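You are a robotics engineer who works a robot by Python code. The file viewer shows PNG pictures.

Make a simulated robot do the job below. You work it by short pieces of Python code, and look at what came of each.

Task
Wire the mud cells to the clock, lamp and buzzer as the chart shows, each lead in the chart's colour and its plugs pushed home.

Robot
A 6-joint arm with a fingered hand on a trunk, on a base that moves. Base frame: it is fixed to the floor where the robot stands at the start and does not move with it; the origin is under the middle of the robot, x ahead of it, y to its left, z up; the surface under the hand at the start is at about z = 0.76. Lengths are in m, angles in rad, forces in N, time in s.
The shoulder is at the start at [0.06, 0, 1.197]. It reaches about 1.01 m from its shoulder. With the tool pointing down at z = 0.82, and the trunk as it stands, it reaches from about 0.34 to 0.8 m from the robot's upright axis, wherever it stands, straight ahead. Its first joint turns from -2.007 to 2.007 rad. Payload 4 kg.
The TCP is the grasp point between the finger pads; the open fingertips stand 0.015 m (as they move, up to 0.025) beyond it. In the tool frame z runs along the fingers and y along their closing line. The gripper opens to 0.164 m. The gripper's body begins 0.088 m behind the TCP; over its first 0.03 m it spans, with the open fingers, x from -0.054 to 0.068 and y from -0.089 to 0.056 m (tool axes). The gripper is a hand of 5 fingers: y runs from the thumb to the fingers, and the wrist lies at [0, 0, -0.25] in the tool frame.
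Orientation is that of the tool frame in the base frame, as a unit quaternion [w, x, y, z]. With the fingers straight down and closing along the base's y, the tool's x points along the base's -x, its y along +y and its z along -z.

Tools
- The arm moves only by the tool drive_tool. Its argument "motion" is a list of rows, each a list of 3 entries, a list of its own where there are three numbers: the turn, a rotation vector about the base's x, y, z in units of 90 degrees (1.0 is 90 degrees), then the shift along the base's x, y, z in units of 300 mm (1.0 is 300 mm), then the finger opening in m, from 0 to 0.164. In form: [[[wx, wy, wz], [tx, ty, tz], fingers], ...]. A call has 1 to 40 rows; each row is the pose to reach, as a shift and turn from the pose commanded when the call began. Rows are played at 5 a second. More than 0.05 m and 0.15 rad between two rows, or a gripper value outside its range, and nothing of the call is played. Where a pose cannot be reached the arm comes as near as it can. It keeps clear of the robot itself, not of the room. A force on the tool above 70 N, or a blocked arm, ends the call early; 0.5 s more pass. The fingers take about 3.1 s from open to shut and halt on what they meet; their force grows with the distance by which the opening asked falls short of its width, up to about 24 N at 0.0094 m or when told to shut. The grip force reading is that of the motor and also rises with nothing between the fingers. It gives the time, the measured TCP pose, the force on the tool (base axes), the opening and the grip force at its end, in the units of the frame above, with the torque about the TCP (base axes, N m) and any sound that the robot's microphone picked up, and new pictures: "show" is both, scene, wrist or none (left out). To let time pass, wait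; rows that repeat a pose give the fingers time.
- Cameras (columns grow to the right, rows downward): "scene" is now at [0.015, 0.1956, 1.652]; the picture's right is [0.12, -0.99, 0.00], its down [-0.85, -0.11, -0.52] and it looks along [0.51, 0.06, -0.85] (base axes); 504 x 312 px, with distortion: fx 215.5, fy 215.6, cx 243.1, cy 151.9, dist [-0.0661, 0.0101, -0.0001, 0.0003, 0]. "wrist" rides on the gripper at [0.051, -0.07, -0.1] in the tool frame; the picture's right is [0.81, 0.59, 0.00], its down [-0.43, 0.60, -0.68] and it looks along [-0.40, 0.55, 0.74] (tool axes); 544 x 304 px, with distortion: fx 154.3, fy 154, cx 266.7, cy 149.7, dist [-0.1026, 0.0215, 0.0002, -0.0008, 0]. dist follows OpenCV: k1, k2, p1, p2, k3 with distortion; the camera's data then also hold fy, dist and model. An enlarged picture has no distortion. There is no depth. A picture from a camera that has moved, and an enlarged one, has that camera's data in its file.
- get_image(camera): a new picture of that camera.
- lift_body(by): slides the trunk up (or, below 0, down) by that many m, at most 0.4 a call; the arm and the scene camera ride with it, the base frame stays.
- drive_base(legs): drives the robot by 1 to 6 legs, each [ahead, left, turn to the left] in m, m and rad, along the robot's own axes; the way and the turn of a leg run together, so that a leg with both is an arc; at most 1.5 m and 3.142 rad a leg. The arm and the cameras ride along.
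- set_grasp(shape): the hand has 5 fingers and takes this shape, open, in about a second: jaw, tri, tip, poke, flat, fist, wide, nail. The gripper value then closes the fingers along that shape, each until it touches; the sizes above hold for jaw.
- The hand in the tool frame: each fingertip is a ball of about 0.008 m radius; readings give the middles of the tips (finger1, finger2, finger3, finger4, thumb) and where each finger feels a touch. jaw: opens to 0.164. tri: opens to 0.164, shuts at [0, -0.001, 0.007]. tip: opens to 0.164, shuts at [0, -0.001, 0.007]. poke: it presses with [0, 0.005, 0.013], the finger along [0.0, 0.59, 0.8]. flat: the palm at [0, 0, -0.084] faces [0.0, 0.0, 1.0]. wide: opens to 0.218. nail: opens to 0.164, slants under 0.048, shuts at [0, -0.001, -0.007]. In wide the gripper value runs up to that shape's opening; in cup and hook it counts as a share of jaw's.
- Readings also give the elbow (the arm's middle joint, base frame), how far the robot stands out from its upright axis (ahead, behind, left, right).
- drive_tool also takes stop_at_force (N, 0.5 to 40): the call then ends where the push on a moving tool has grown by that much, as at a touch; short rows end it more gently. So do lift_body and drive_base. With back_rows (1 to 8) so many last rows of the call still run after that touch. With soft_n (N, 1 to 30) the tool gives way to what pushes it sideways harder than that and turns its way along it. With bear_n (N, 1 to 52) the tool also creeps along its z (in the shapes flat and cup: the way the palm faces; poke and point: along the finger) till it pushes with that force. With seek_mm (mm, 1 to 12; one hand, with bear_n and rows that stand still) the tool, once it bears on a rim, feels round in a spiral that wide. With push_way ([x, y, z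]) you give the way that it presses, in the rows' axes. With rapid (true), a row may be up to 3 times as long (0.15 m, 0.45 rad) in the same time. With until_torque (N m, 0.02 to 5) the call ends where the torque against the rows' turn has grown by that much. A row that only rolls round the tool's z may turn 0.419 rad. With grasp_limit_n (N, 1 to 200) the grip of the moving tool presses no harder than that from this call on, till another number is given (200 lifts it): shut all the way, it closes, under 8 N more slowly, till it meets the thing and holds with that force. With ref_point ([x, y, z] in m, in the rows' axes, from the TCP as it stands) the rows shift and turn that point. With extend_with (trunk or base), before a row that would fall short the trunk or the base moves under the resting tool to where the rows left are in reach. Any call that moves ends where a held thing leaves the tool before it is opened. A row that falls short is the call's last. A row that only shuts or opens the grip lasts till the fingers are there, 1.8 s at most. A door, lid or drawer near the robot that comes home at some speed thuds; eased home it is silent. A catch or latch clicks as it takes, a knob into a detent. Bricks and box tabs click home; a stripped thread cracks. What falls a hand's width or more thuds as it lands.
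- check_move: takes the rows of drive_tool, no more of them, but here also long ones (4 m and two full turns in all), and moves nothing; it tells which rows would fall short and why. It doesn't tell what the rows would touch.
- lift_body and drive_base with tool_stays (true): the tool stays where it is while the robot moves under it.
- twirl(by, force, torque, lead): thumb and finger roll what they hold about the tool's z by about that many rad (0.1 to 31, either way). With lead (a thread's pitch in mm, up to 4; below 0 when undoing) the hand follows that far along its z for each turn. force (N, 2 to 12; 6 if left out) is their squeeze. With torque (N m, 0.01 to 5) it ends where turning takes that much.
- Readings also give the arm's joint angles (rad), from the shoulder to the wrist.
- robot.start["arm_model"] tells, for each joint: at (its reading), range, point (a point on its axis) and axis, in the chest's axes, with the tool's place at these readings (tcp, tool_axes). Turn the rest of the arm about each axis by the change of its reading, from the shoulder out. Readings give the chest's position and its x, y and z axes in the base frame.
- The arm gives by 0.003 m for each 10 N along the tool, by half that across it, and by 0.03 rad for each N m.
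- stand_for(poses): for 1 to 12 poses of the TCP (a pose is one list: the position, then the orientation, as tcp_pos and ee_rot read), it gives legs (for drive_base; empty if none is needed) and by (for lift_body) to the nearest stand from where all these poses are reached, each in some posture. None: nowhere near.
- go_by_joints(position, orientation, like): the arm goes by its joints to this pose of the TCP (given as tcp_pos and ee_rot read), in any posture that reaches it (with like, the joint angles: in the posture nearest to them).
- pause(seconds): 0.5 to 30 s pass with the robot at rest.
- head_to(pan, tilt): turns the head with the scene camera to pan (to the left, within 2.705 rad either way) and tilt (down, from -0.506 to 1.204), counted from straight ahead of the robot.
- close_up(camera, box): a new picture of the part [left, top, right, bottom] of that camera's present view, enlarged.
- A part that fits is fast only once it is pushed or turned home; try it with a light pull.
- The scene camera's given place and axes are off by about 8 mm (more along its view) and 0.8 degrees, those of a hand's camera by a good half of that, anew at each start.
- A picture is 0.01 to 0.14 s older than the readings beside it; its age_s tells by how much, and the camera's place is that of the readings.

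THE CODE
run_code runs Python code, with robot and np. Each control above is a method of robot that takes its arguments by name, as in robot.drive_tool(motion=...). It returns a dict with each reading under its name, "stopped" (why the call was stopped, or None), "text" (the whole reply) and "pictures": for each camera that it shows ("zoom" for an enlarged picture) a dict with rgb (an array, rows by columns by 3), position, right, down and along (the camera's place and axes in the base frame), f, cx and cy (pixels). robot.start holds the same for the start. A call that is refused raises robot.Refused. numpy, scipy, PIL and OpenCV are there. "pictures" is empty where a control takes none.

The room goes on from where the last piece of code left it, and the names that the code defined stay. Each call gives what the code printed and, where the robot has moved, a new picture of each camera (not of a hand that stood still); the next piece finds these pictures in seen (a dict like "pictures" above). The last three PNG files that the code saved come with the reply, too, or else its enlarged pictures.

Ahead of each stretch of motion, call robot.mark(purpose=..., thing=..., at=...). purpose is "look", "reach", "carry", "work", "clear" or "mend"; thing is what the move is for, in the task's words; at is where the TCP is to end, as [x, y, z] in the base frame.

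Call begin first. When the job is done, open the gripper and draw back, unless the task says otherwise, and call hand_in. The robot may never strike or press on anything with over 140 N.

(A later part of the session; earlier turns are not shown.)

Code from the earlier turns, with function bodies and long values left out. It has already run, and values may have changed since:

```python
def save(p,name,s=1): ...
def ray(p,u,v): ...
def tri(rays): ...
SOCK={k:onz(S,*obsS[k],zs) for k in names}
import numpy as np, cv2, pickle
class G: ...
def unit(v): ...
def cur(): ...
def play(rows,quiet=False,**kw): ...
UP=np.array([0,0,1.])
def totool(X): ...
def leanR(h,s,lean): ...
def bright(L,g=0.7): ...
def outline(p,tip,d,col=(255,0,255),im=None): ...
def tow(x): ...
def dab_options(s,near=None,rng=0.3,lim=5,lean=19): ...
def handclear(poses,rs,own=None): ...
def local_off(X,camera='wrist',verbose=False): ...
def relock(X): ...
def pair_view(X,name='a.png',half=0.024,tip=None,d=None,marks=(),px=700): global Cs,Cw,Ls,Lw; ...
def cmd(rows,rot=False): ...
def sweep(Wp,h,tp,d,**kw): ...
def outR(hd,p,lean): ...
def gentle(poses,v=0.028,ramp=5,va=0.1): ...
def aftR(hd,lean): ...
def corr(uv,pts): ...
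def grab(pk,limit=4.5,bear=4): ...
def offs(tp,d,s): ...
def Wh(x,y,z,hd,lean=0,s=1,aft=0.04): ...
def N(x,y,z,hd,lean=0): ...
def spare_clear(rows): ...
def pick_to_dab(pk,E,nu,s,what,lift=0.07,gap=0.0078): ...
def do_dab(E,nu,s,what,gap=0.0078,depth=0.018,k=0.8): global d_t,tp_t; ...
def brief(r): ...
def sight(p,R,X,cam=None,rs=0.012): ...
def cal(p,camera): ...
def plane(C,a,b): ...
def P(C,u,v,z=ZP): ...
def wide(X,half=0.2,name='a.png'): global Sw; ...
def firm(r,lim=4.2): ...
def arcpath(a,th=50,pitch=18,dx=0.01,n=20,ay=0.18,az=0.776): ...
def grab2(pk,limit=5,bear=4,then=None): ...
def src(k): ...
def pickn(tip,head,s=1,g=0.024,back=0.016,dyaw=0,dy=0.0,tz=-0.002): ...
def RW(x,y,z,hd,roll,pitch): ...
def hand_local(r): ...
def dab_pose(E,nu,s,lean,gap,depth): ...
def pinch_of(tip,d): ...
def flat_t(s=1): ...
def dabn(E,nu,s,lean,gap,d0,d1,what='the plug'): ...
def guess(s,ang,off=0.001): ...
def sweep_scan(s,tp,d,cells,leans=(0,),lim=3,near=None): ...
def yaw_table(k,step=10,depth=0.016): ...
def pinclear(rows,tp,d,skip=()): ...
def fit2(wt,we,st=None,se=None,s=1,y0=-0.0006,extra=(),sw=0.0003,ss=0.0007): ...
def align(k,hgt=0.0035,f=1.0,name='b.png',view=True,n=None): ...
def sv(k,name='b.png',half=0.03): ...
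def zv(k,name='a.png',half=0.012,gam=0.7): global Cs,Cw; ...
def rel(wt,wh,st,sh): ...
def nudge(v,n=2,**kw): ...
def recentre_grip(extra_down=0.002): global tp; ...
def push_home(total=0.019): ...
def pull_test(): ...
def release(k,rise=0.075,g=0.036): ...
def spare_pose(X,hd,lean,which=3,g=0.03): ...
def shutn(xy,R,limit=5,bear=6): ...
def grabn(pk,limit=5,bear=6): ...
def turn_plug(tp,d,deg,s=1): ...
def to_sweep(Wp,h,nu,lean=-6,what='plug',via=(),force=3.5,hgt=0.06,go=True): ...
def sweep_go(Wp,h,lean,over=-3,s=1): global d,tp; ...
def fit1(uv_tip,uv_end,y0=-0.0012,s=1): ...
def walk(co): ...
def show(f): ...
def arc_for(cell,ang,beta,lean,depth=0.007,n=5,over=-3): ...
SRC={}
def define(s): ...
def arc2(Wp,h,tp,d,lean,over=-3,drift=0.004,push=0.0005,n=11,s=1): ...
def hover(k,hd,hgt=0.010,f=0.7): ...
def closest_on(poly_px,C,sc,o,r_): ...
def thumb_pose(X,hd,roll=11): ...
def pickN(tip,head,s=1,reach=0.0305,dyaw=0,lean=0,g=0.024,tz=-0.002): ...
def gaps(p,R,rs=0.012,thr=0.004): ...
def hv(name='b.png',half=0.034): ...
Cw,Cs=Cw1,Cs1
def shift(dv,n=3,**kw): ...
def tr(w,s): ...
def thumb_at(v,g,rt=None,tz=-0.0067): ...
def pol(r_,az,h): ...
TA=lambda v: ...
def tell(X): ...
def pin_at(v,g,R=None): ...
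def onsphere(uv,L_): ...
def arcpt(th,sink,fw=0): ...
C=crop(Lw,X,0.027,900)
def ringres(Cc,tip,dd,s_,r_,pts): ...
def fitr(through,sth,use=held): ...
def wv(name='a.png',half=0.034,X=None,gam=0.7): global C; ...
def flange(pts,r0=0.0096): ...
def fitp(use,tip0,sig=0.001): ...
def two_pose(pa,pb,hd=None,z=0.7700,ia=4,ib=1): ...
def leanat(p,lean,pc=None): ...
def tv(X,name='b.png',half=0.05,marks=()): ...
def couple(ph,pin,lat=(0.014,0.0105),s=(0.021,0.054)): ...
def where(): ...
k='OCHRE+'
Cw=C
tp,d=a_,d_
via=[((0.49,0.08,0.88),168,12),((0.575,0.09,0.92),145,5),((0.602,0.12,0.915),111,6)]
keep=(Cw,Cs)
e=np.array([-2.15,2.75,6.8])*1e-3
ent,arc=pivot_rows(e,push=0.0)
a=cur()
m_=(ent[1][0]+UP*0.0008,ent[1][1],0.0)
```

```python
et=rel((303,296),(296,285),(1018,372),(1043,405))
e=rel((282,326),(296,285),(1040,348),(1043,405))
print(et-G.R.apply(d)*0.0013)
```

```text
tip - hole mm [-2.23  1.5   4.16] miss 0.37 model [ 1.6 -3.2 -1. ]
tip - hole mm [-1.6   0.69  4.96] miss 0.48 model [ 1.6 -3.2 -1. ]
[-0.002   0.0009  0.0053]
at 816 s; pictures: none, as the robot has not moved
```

```python
import cv2
def enh(Cx):
    r_=cv2.GaussianBlur(Cx['rgb'][:,:,0].astype(np.float32),(0,0),2.5)
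    m=(Cx['rgb'][:,:,0].astype(int)-Cx['rgb'][:,:,1]>40)
    lo,hi=np.percentile(r_[m],[2,80]);return np.repeat(np.clip((r_-lo)/(hi-lo)*255,0,255).astype(np.uint8)[:,:,None],3,2)
save(np.hstack([enh(keep[0]),enh(Cw)]),'a.png')
save(np.hstack([bright(keep[1],0.8)['rgb'],bright(Cs,0.8)['rgb']]),'b.png')
print(unit(Cw['position']-SOCK[k]),unit(Cs['position']-SOCK[k]))
```

```text
[-0.5868  0.2668  0.7645] [-0.634   0.0494  0.7718]
at 816 s; pictures: a.png, b.png
```

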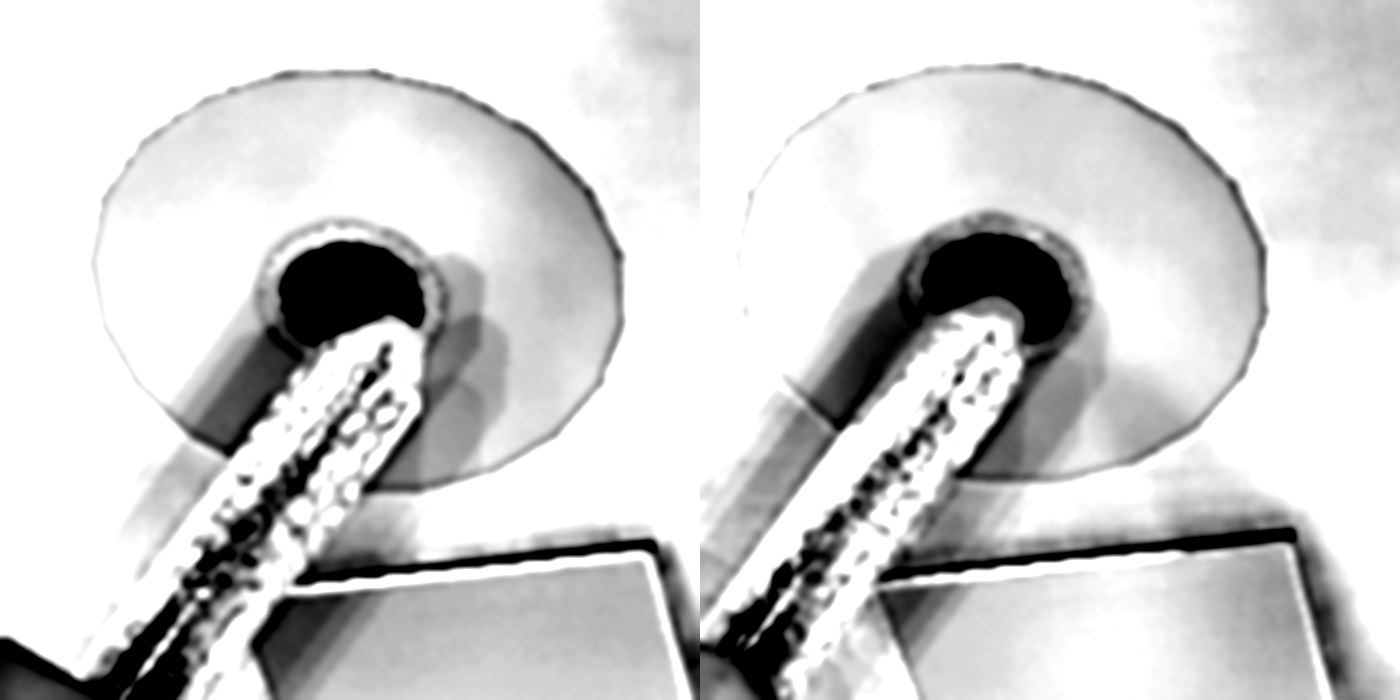

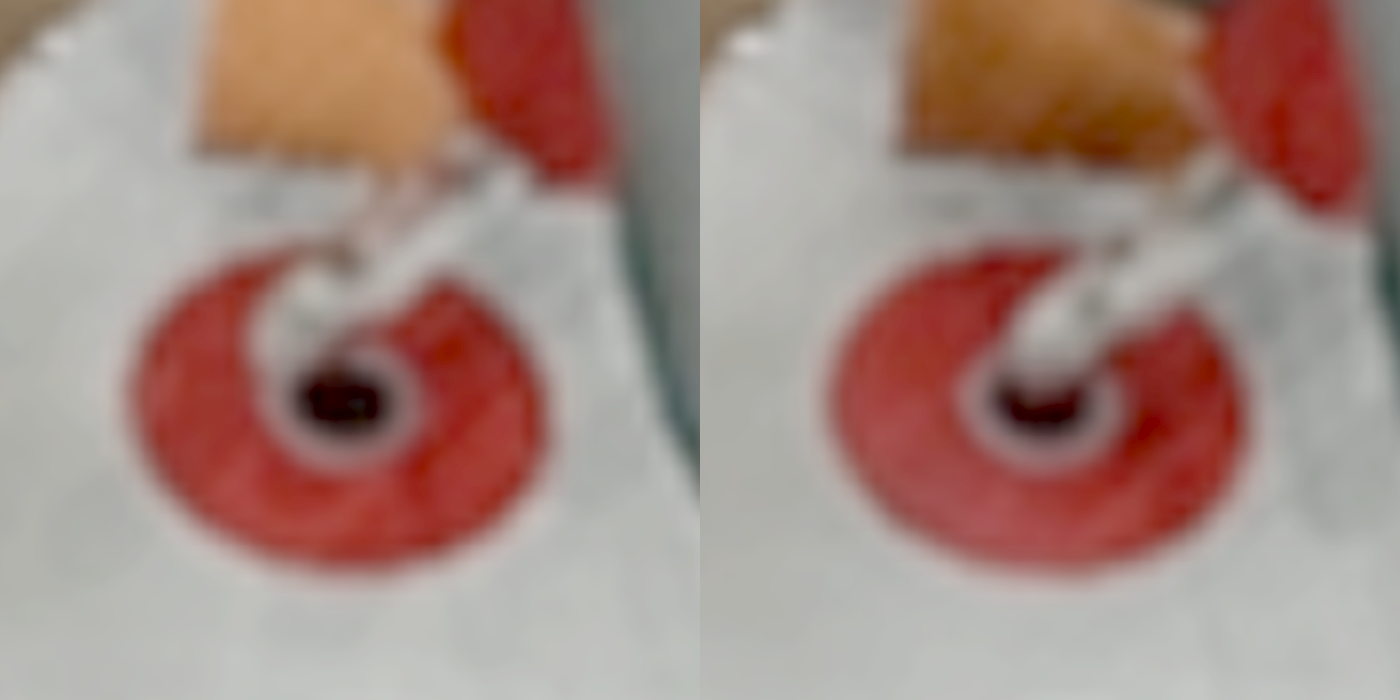

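```python
a=cur();b=(a[0]+np.array([0.0003,-0.0001,-0.0022]),a[1],0.0)
r=play([b,b,b],stop_at_force=3);print(r.get('mean force'))
keep=(Cw,Cs);zv(k,'a.png')
print(totool(P(Cw,303,296,0.821)))
```

```text
817.1  tcp [0.5966, 0.1267, 0.8368] F [0.4, -0.1, 0.2] gap 0.0104 2.8 touch [None, [0.007, 0.0057, -0.0058], [-0.0039, 0.0064, -0.01], None, [0.0009, -0.0067, -0.0075]]  j [-0.37, 0.55, 1.77, -0.35, 0.89, 0.34]
    off target mm [-1.1  0.1 -2.6] deg [ 0.4   0.19 -0.01]
[-0.03, -0.46, 0.23]
[ 0.0233 -0.0029  0.0099]
at 817 s; pictures: scene, wrist, a.png
```

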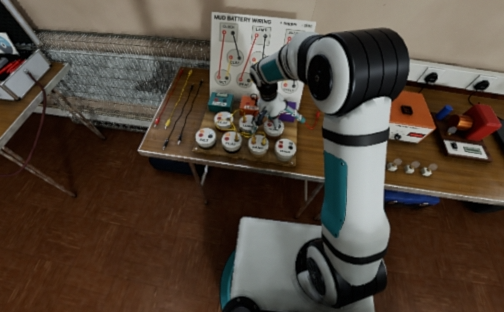

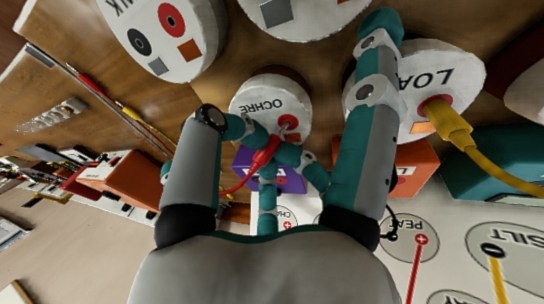

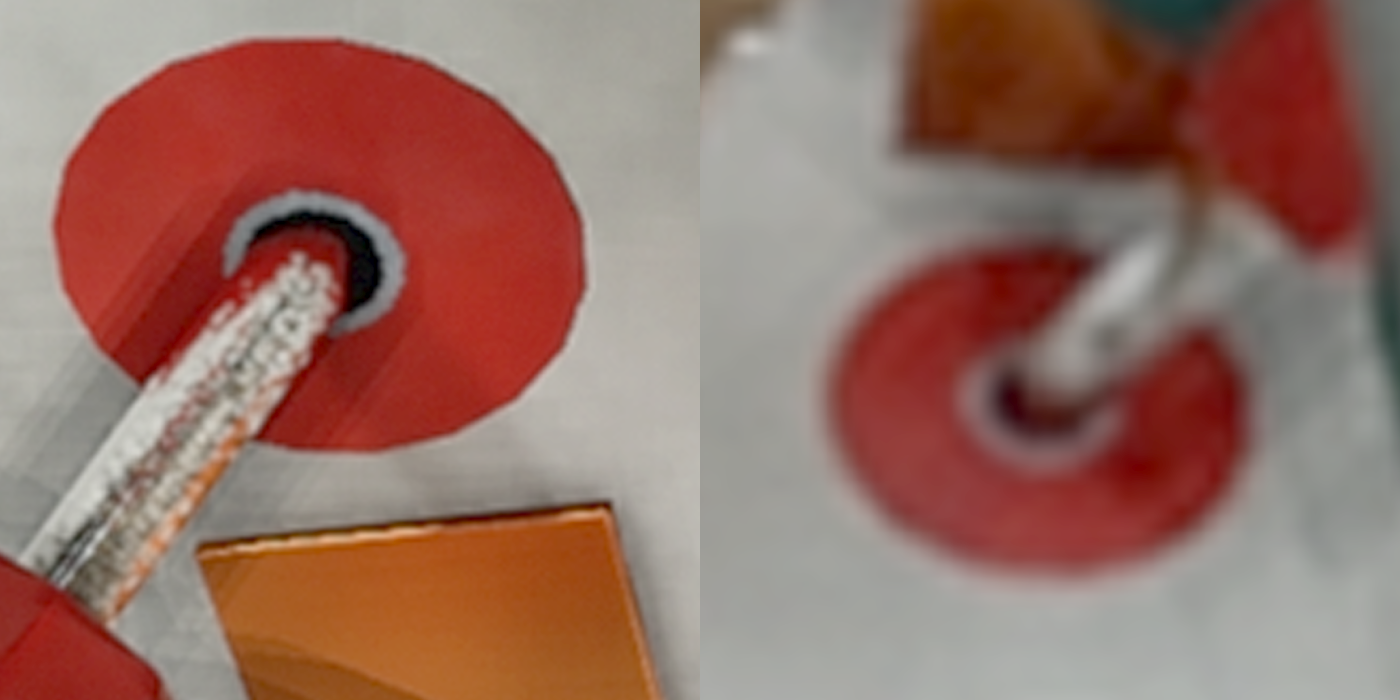

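```python
e=rel((292,272),(314,262),(1056,392),(1043,405))
o,dr=ray(Cw,324,226);print(G.R.inv().apply(dr),unit(tp-totool(o)))
wv()
```

```text
tip - hole mm [-0.62 -0.4   1.43] miss 0.18 model [ 1.4 -2.8 -4.3]
[-0.2002  0.4979  0.8438] [-0.2034  0.4983  0.8428]
at 817 s; pictures: a.png
```

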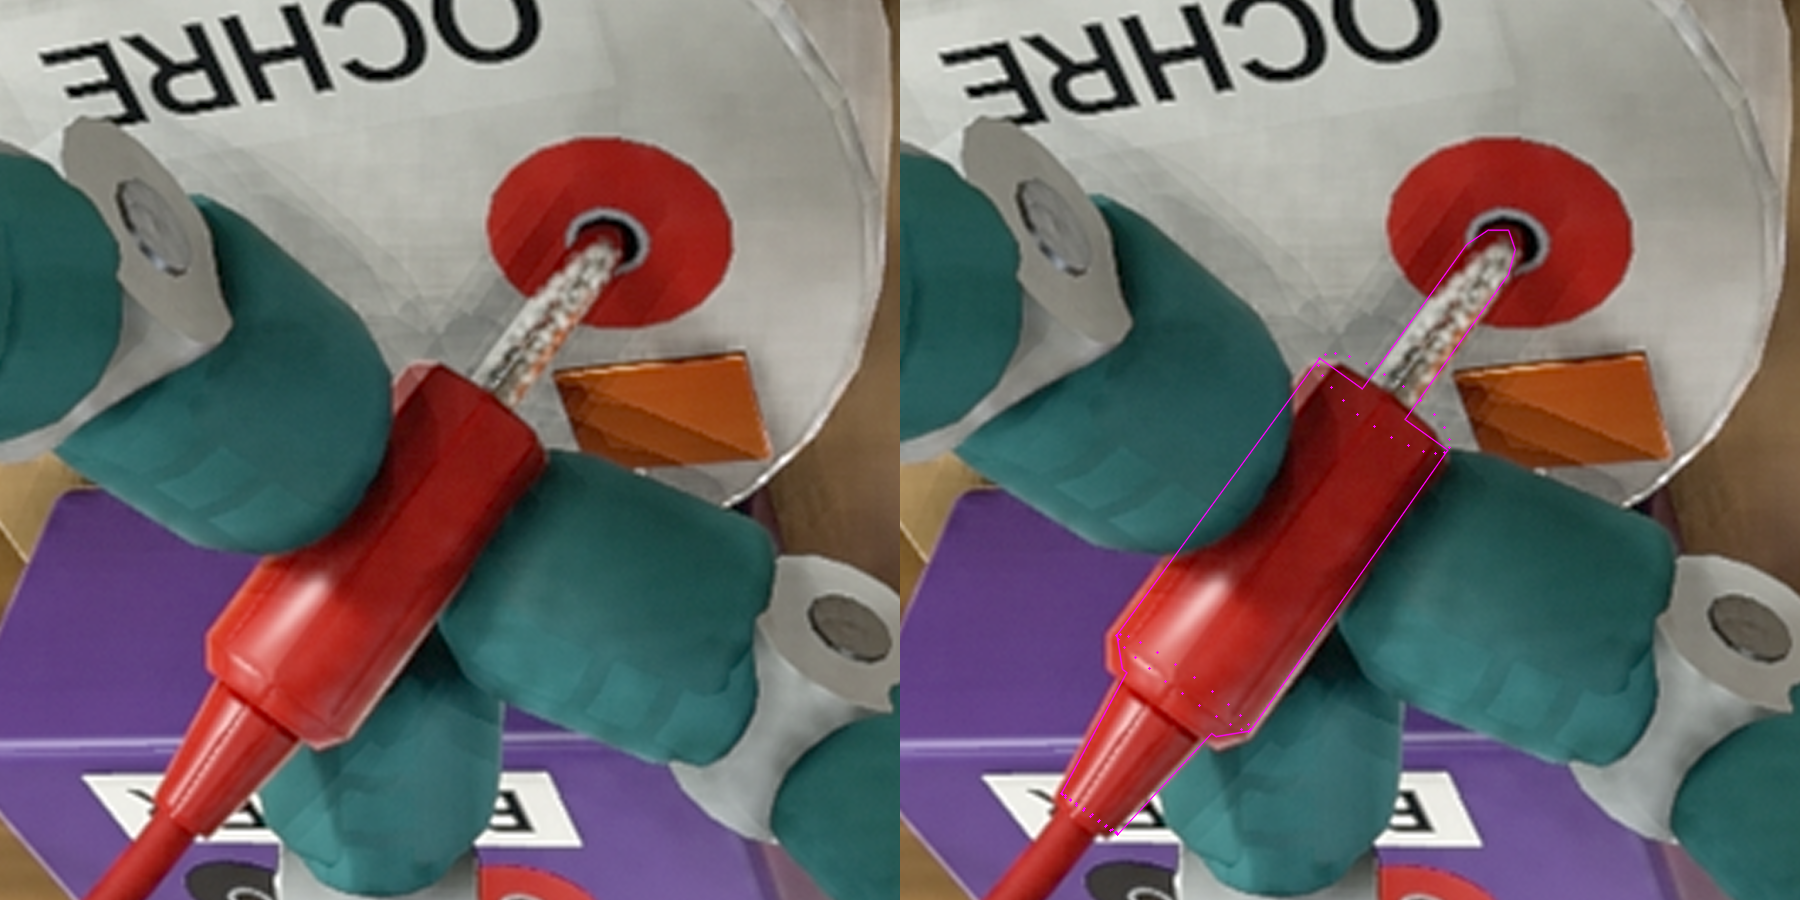

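```python
e=np.array([-0.45,-0.45,1.2])*1e-3
ent,arc=pivot_rows(e,push=0.0)
r=play(ent[1:]+[ent[-1]],stop_at_force=3);print(r.get('mean force'))
zv(k,'b.png');wv()
```

```text
818.1  tcp [0.5969, 0.1281, 0.8349] F [0.8, -0.4, 0.7] gap 0.0104 2.6 touch [None, [0.0066, 0.0055, -0.0062], [-0.0042, 0.0062, -0.0097], None, [0.0008, -0.0078, -0.0088]]  j [-0.37, 0.55, 1.77, -0.35, 0.88, 0.34]
    off target mm [-1.   0.2 -1.9] deg [ 0.4   0.19 -0.01]
[0.01, -0.48, 0.97]
at 818 s; pictures: scene, wrist, b.png, a.png
```

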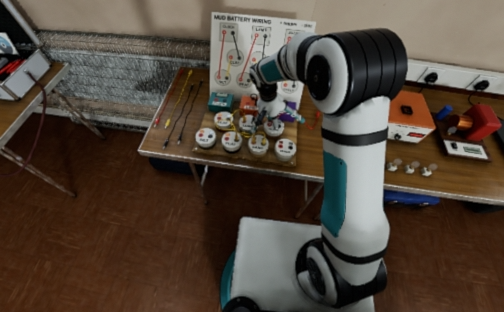

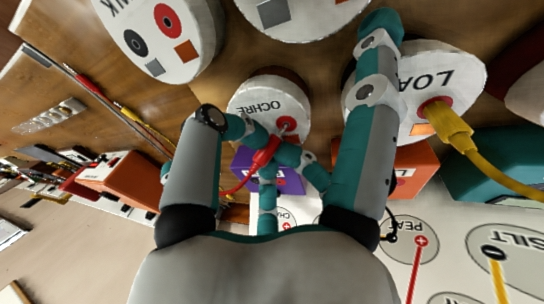

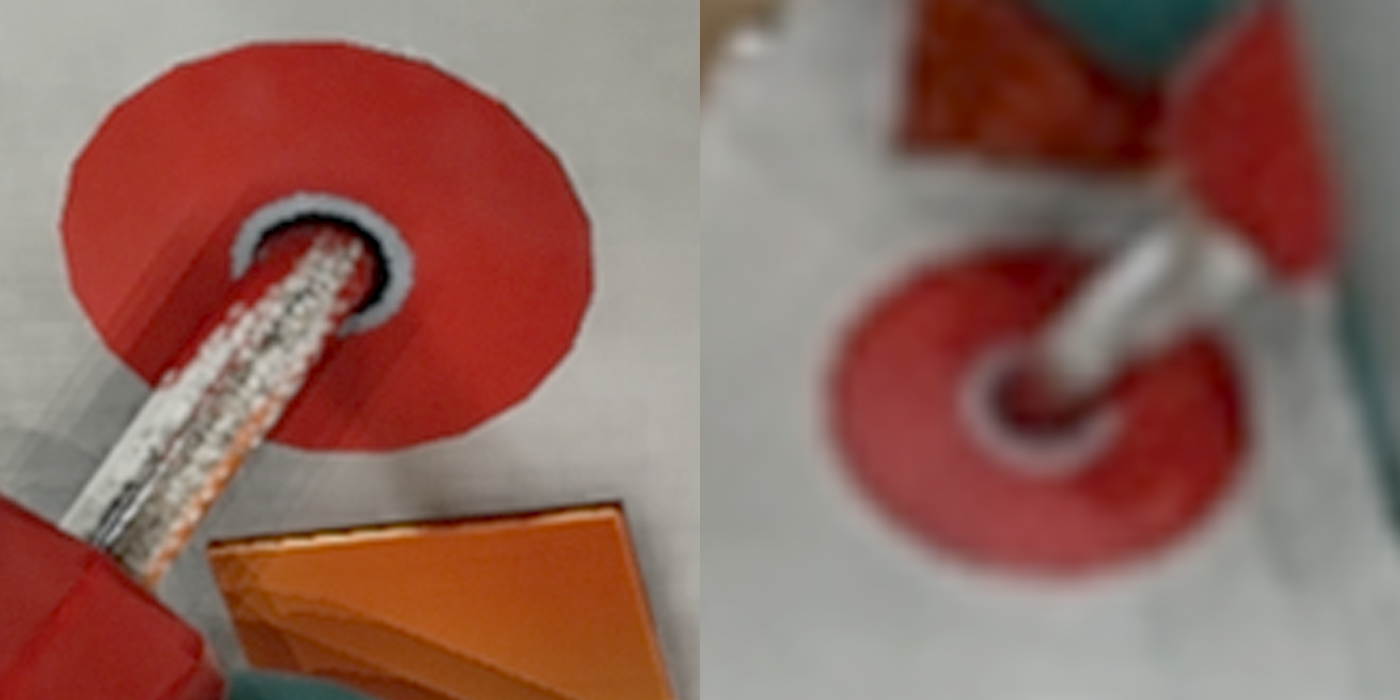

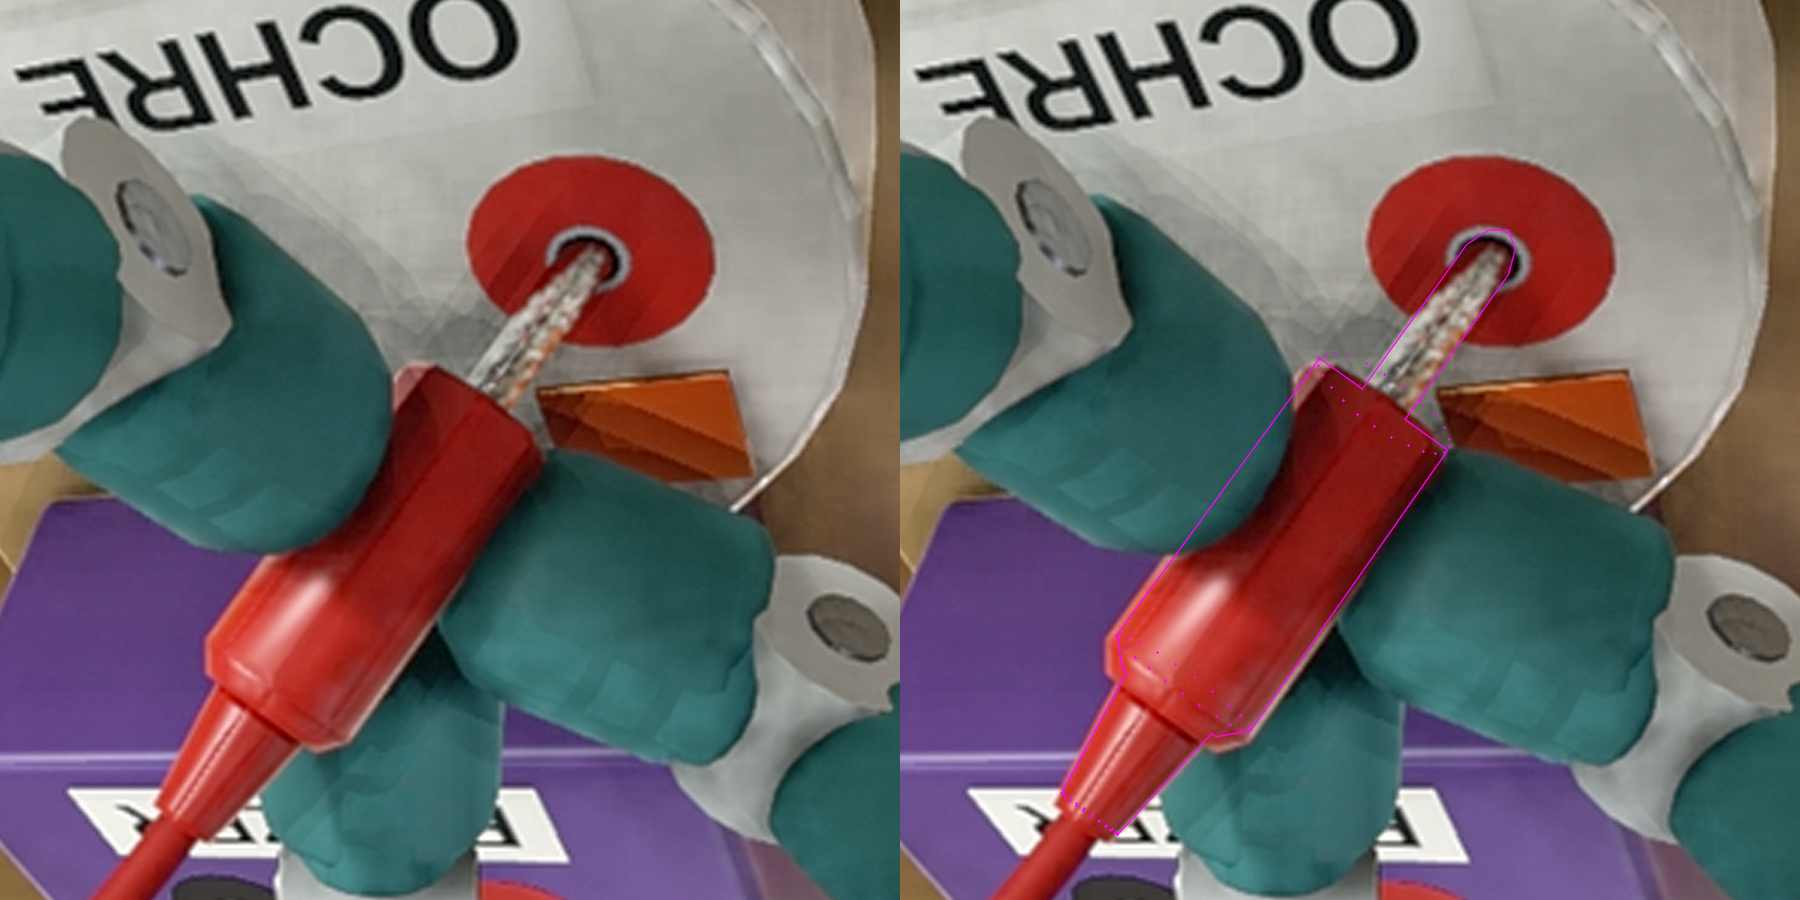

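```python
gq=0.0096
arcg=[(p,R,gq) for p,R,_ in arc];print(len(arcg),[x[0].round(4) for x in arcg])
robot.mark(purpose='work',thing='stand the red plug up in OCHRE+',at=[float(v) for v in arcg[-1][0]])
r=play([(ent[-1][0],ent[-1][1],gq)]+arcg[:3]+[arcg[2]],stop_at_force=6,grasp_limit_n=4.5);print(r.get('mean force'),G.tips[[1,2,4]].round(4))
wv()
```

```text
6 [array([0.5971, 0.1303, 0.8377]), array([0.5962, 0.1332, 0.8383]), array([0.5952, 0.1362, 0.8386]), array([0.5943, 0.1392, 0.839 ]), array([0.5933, 0.1423, 0.8392]), array([0.5923, 0.1455, 0.8392])]
819.4  tcp [0.5937, 0.1368, 0.8367] F [0.2, -0.2, -0.2] gap 0.01 0.1 touch [None, [0.0044, 0.0047, -0.0063], None, None, [0.0018, -0.0065, -0.0084]]  j [-0.34, 0.53, 1.78, -0.21, 0.86, 0.22]
    off target mm [-1.5  0.6 -1.9] deg [ 0.11  0.38 -0.11]
None [[ 0.008   0.0108 -0.0073]
 [-0.0077  0.0105 -0.007 ]
 [ 0.     -0.013  -0.0069]]
at 819 s; pictures: scene, wrist, a.png
```

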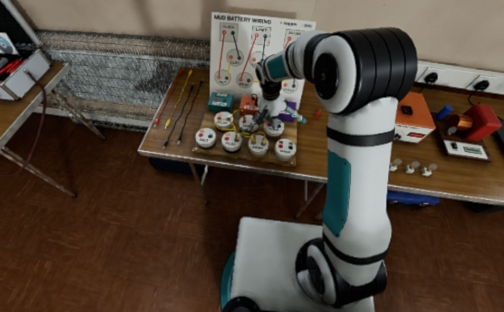

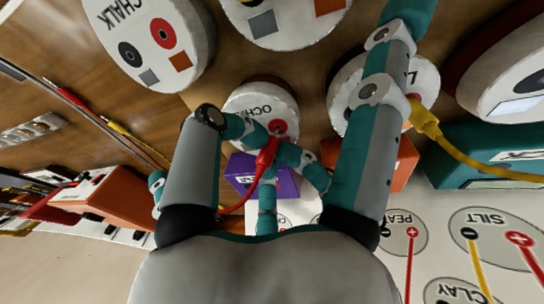

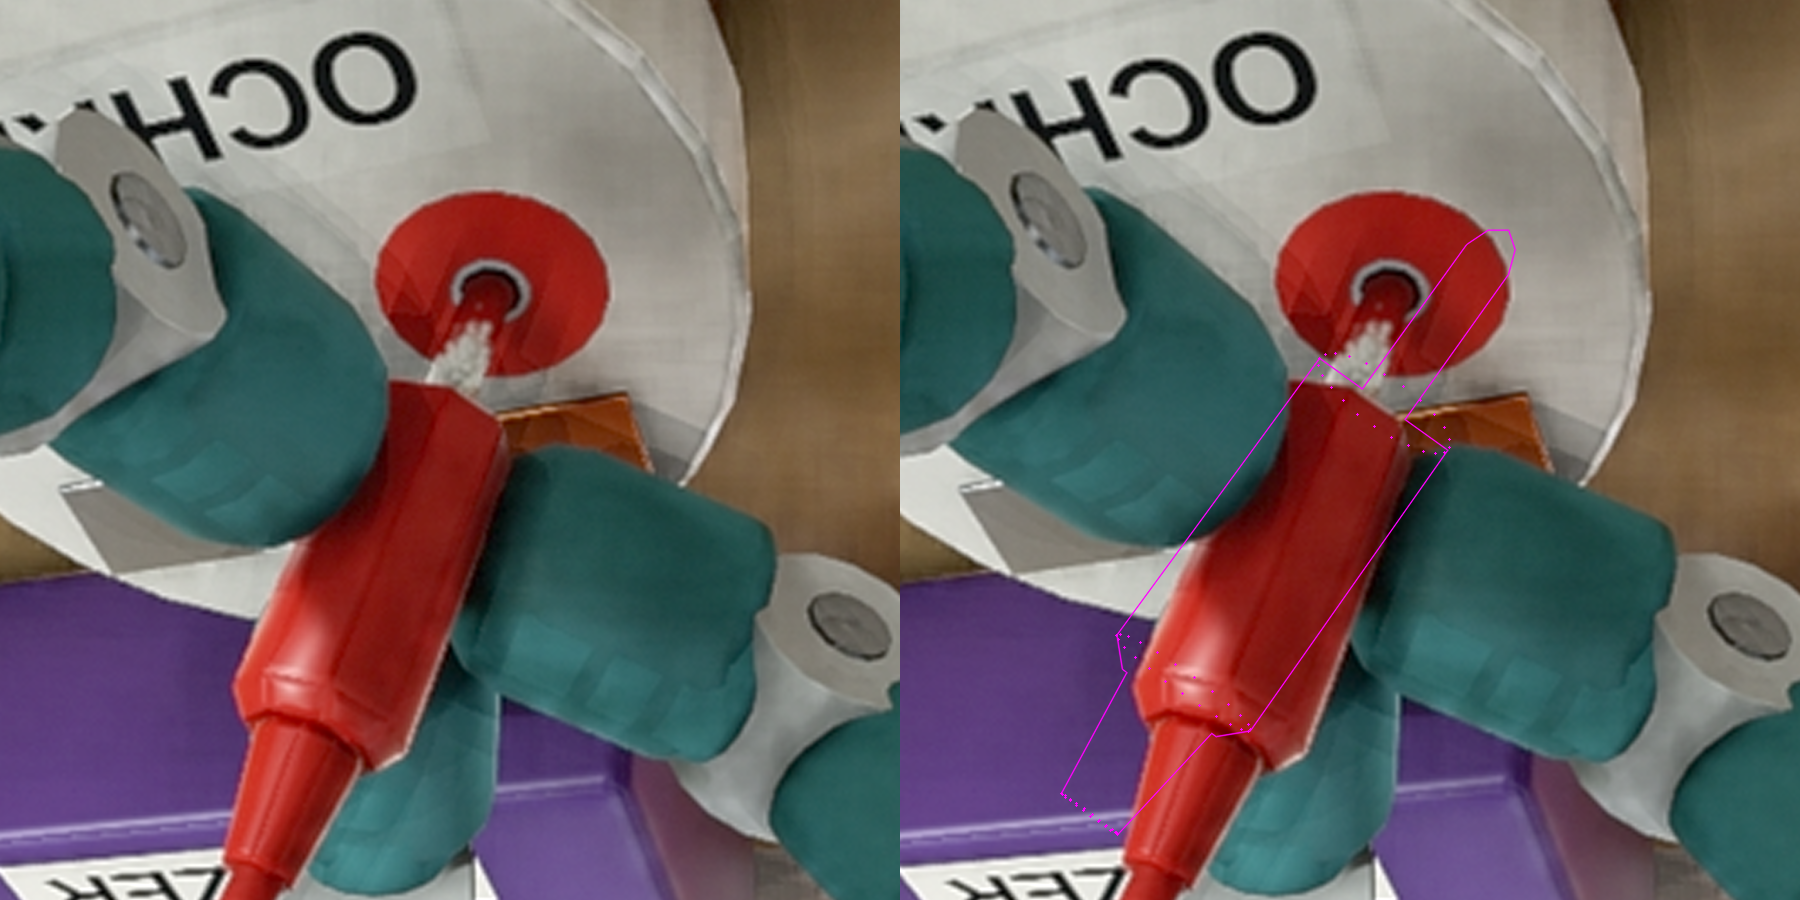

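```python
pa_,ax=fitH({'sh':[(235,690),(408,752)],'bb':[(255,722),(362,765)],'be':[(225,860),(292,885)],'bot':[(507,435)]},rim=[(376,280),(492,191),(609,285),(520,374),(410,220),(580,225)]);q,s_=where();print(G.R.apply([0,0,1]))
```

```text
hole [-0.5  0.  -0. ] [ 0.1  0.1 -0.1 -0.1 -0.3  0. ]
depth 0.6 lean 10.0 toward -98.0 axis [-0.024 -0.172  0.985] rms 0.54
axis at the tips (tool) [ 6.6 -5.  -7.8] reach 23.3
[ 0.0361 -0.156  -0.9871]
at 819 s; pictures: b.png
```

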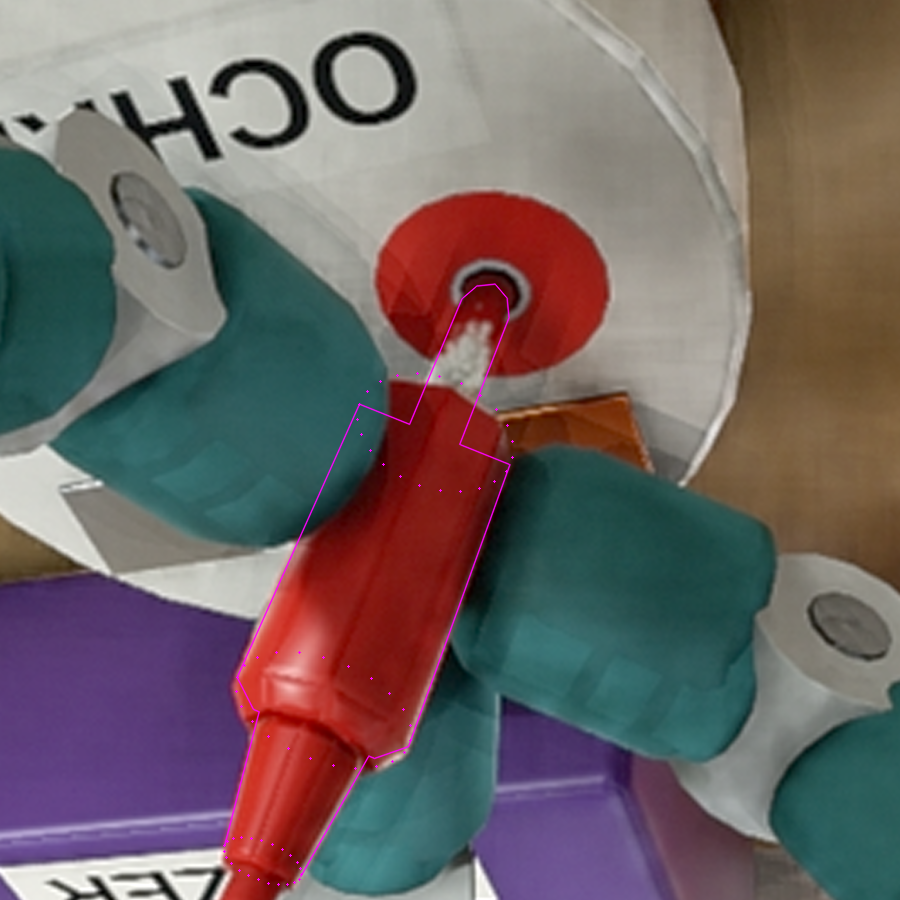

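```python
show(ringres)
keep_tp=(tp,d)
d=unit(np.array([np.cos(np.radians(65)),0,np.sin(np.radians(65))]));tp=np.array([0.002,-0.001,-0.0075])+d*0.032
rings={'sh':[(235,690),(408,752)],'bb':[(255,722),(362,765),(305,722)],'be':[(225,860),(292,885),(262,857)],'bot':[(507,435),(415,381),(450,387),(480,405)]}
a2,d2=fitR(rings,touch=[1,4])
o,dr=ray(C,492,290);X,e_=tri([(o,dr),(tow(a2),G.R.apply(d2))]);print(X,e_,'depth',(tow(a2)-X)@G.R.apply(d2),'world dir',G.R.apply(d2))
save(outline(C,tow(a2),G.R.apply(d2)),'b.png')
```

```text
def ringres (Cc, tip, dd, s_, r_, pts) : e1=unit(np.cross(dd,(1, 0.3, 0.1))); e2=np.cross(dd,e1); an=np.linspace(0,(2*np.pi),720); uv=proj(Cc,((tip-(dd*s_))+(r_*(np.outer(np.cos(an),e1)+np.outer(np.sin(an),e2))))); c=uv.mean(0); o=[]; L436: for pts; p_=it; i=np.linalg.norm((uv-p_),axis=1).argmin(); t=unit((uv[((i+1)%719)]-uv[(i-1)])); n=np.array([t[1],-t[0]]); n=(n*=np.sign((n@(uv[i]-c)))); o.append(((np.array(p_)-uv[i])@n)); >L436; L800: return o

tip [ 0.0163 -0.0033  0.0178] down 60.8 side -4.2 pinch [ 0.0011 -0.001  -0.0093] reach 0.0312 offs -2.0 rms 1.08 tips [np.float64(0.0132), np.float64(0.0144), np.float64(0.012)]
[0.5877 0.147  0.8211] [np.float64(0.00020603446757188243), np.float64(0.00020603446757189552)] depth 0.00498392874097154 world dir [-0.1637  0.3101 -0.9365]
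at 819 s; pictures: b.png
```

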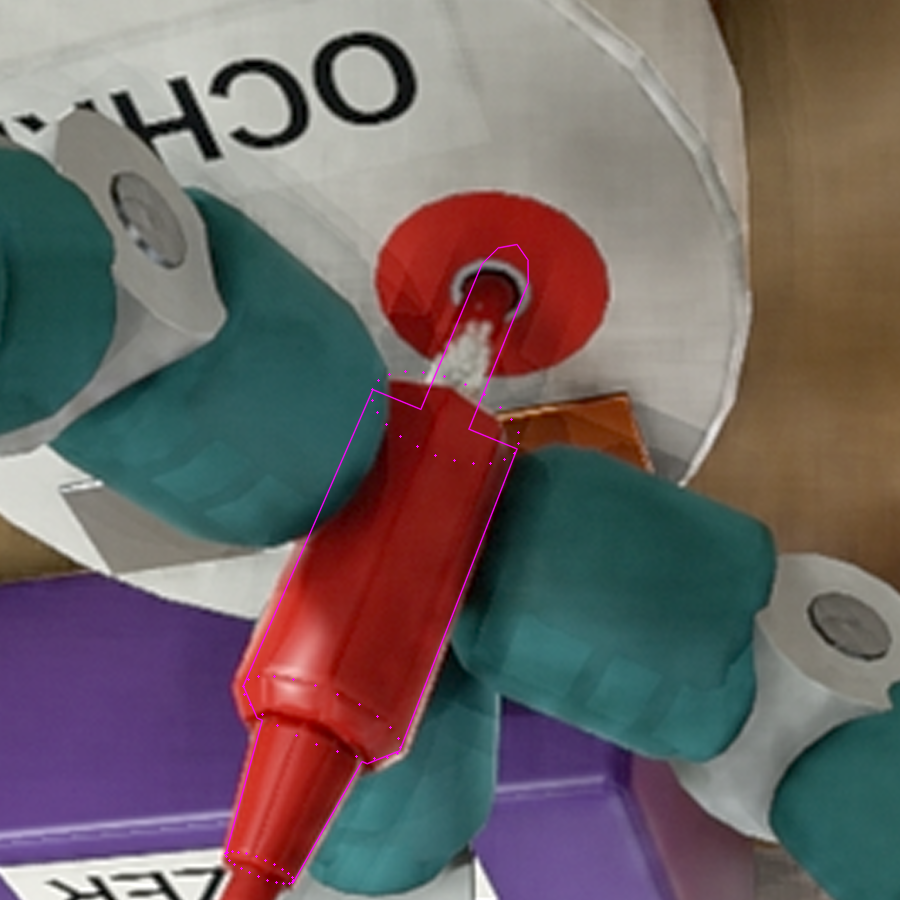

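```python
define('''
def swing_to(v,g,n=3,R=None,hold=1,**kw):
    """the pinch goes to v (mm) from the hole Hc while the hand comes upright"""
    a=cur();pc=np.array([0,-0.001,-0.0074]);R=R or downR(headof(G.R))*G.R.inv()*a[1]
    c0=a[0]+a[1].apply(pc);c1=Hc+np.array(v)/1000;sl=Slerp([0,1],Rot.concatenate([a[1],R]));rows=[]
    for u in np.linspace(0,1,n+1)[1:]:
        c=c0+(c1-c0)*u;c[2]=c0[2]+(c1[2]-c0[2])*np.sin(u*np.pi/2);rows.append((c-sl(u).apply(pc),sl(u),g))
    print('   from',((c0-Hc)*1000).round(1))
    return play(rows+[rows[-1]]*hold,**kw)
''')
r=swing_to((0,0,26.5),gq,stop_at_force=6);print(G.tips[[1,2,4]].round(4))
d=np.array([0,0,1.]);tp=np.array([0,-0.001,0.025]);wv()
```

```text
from [ 5.  -9.2 23. ]
820.7  tcp [0.5892, 0.1462, 0.8401] F [-0.4, -0.1, 0.2] gap 0.0101 0.1 touch [None, [0.0045, 0.0063, -0.0044], None, None, [0.0018, -0.0065, -0.0069]]  j [-0.29, 0.51, 1.79, 0.0, 0.83, 0.03]
    off target mm [-0.8 -0.4 -1.9] deg [ 0.06  0.14 -0.05]
[[ 0.008   0.0108 -0.0073]
 [-0.0077  0.0105 -0.007 ]
 [ 0.     -0.013  -0.0069]]
at 821 s; pictures: scene, wrist, a.png
```

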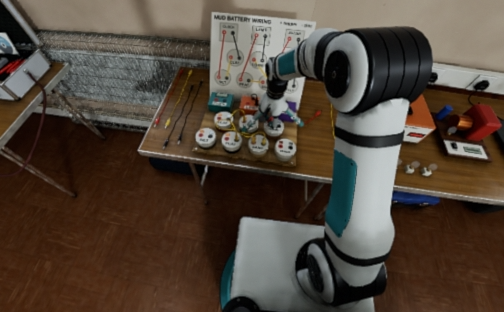

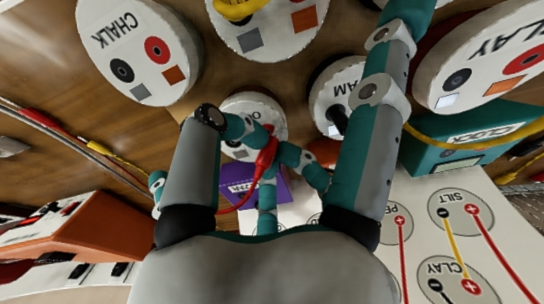

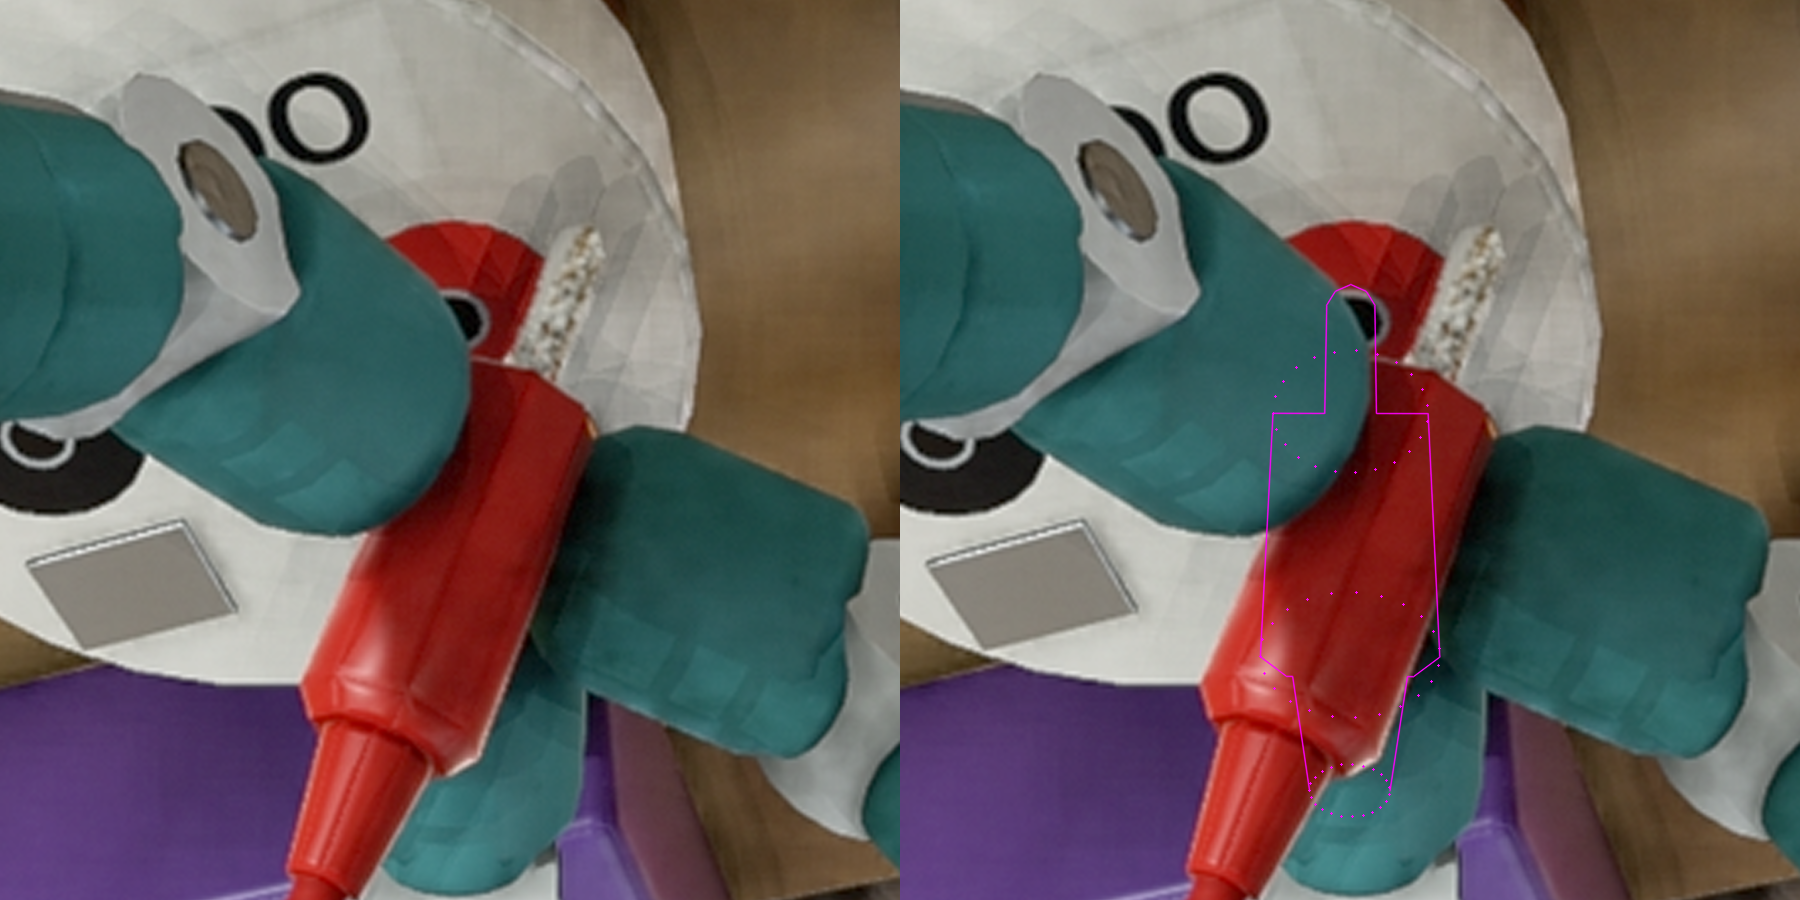

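```python
Cw=C
a1_,d1_=fit1((592,226),(325,885),y0=-0.001)
d=d1_;tp=a1_
rings={'sh':[(301,688),(478,760)],'bb':[(322,722),(432,770),(375,725)],'be':[(287,872),(357,898)],'bot':[(596,430),(500,364),(535,372),(565,395)]}
a2,d2=fitR(rings,pts=[(0.0,(592,226))],touch=[1,4])
save(outline(C,tow(a2),G.R.apply(d2)),'b.png')
X=SOCK[k]+np.array([-0.002,0.008,0.008]);pair_view(X,'a.png',half=0.02)
```

```text
tip [ 0.0148 -0.0026  0.0183] len 0.0567 down 63.6 side -2.3 pinch [ 0.0012 -0.0013 -0.0092] to tip 0.0308 offs -1.9
tip [ 0.0156 -0.0034  0.0168] down 61.9 side -3.3 pinch [ 0.0015 -0.0017 -0.0095] reach 0.0299 offs -2.4 rms 1.15 tips [np.float64(0.0136), np.float64(0.0152), np.float64(0.0115)]
at 821 s; pictures: b.png, a.png
```

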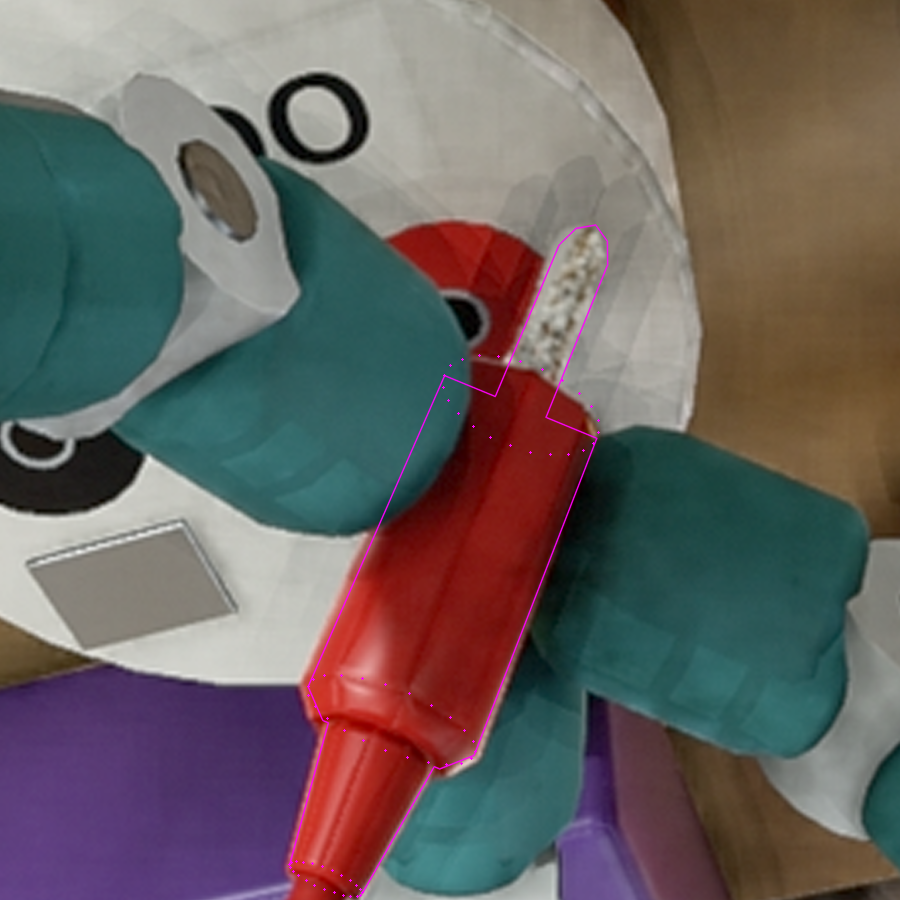

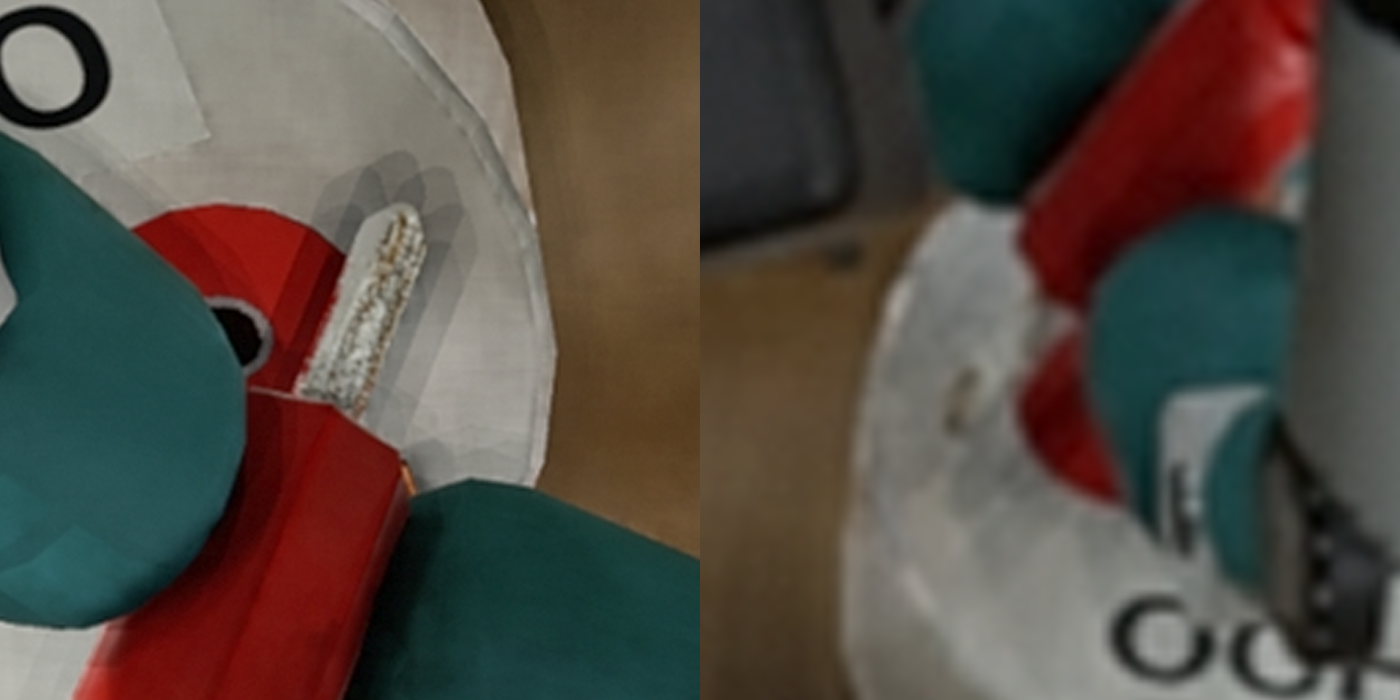

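```python
tp=(a1_+a2)/2;d=unit(d1_+d2);print(tp,d,G.tips[0])
for ln in (18,21,24,27):
    for hh in (103,105,107):
        R=leanR(hh,1,ln);p=SOCK[k]-UP*0.006-R.apply(tp);G.spare='now'
        w=R.apply(d);print(ln,hh,w.round(2),np.degrees(np.arccos(-w[2])).round(1),handclear([(p,R,0)],0.013,'OCHRE'),gaps(p,R),sight(p+UP*0.009,R,SOCK[k]+UP*0.003))
```

```text
[ 0.0152 -0.003   0.0175] [ 0.4576 -0.0495  0.8878] [ 0.1101 -0.0364 -0.0087]
18 103 [-0.08  0.15 -0.99] 9.7 (1.5, 'LOAM', 'spare0') LOAM/spare0 1.5 (1, 'fin4')
18 105 [-0.09  0.14 -0.99] 9.7 (4.4, 'LOAM', 'spare0')  (2, 'fin4')
18 107 [-0.09  0.14 -0.99] 9.7 (7.2, 'SAND', 'spare0')  (4, 'fin4')
21 103 [-0.07  0.1  -0.99] 6.9 (1.3, 'LOAM', 'spare0') LOAM/spare0 1.3 (-3, 'fin4')
21 105 [-0.08  0.09 -0.99] 6.9 (4.0, 'LOAM', 'spare0')  (-1, 'fin4')
21 107 [-0.08  0.09 -0.99] 6.9 (6.8, 'LOAM', 'spare0')  (1, 'fin4')
24 103 [-0.06  0.04 -1.  ] 4.3 (0.7, 'LOAM', 'spare0') LOAM/spare0 0.7 (-6, 'fin4')
24 105 [-0.06  0.04 -1.  ] 4.3 (3.5, 'LOAM', 'spare0') LOAM/spare0 3.5 (-4, 'fin4')
24 107 [-0.06  0.04 -1.  ] 4.3 (6.4, 'LOAM', 'spare0')  (-3, 'fin4')
27 103 [-0.05 -0.01 -1.  ] 2.9 (0.1, 'LOAM', 'spare0') LOAM/spare0 0.1 (-9, 'fin4')
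27 105 [-0.05 -0.01 -1.  ] 2.9 (2.9, 'LOAM', 'spare0') LOAM/spare0 2.9 (-8, 'fin4')
27 107 [-0.05 -0.01 -1.  ] 2.9 (5.7, 'LOAM', 'spare0')  (-6, 'fin4')
at 821 s; pictures: none, as the robot has not moved
```

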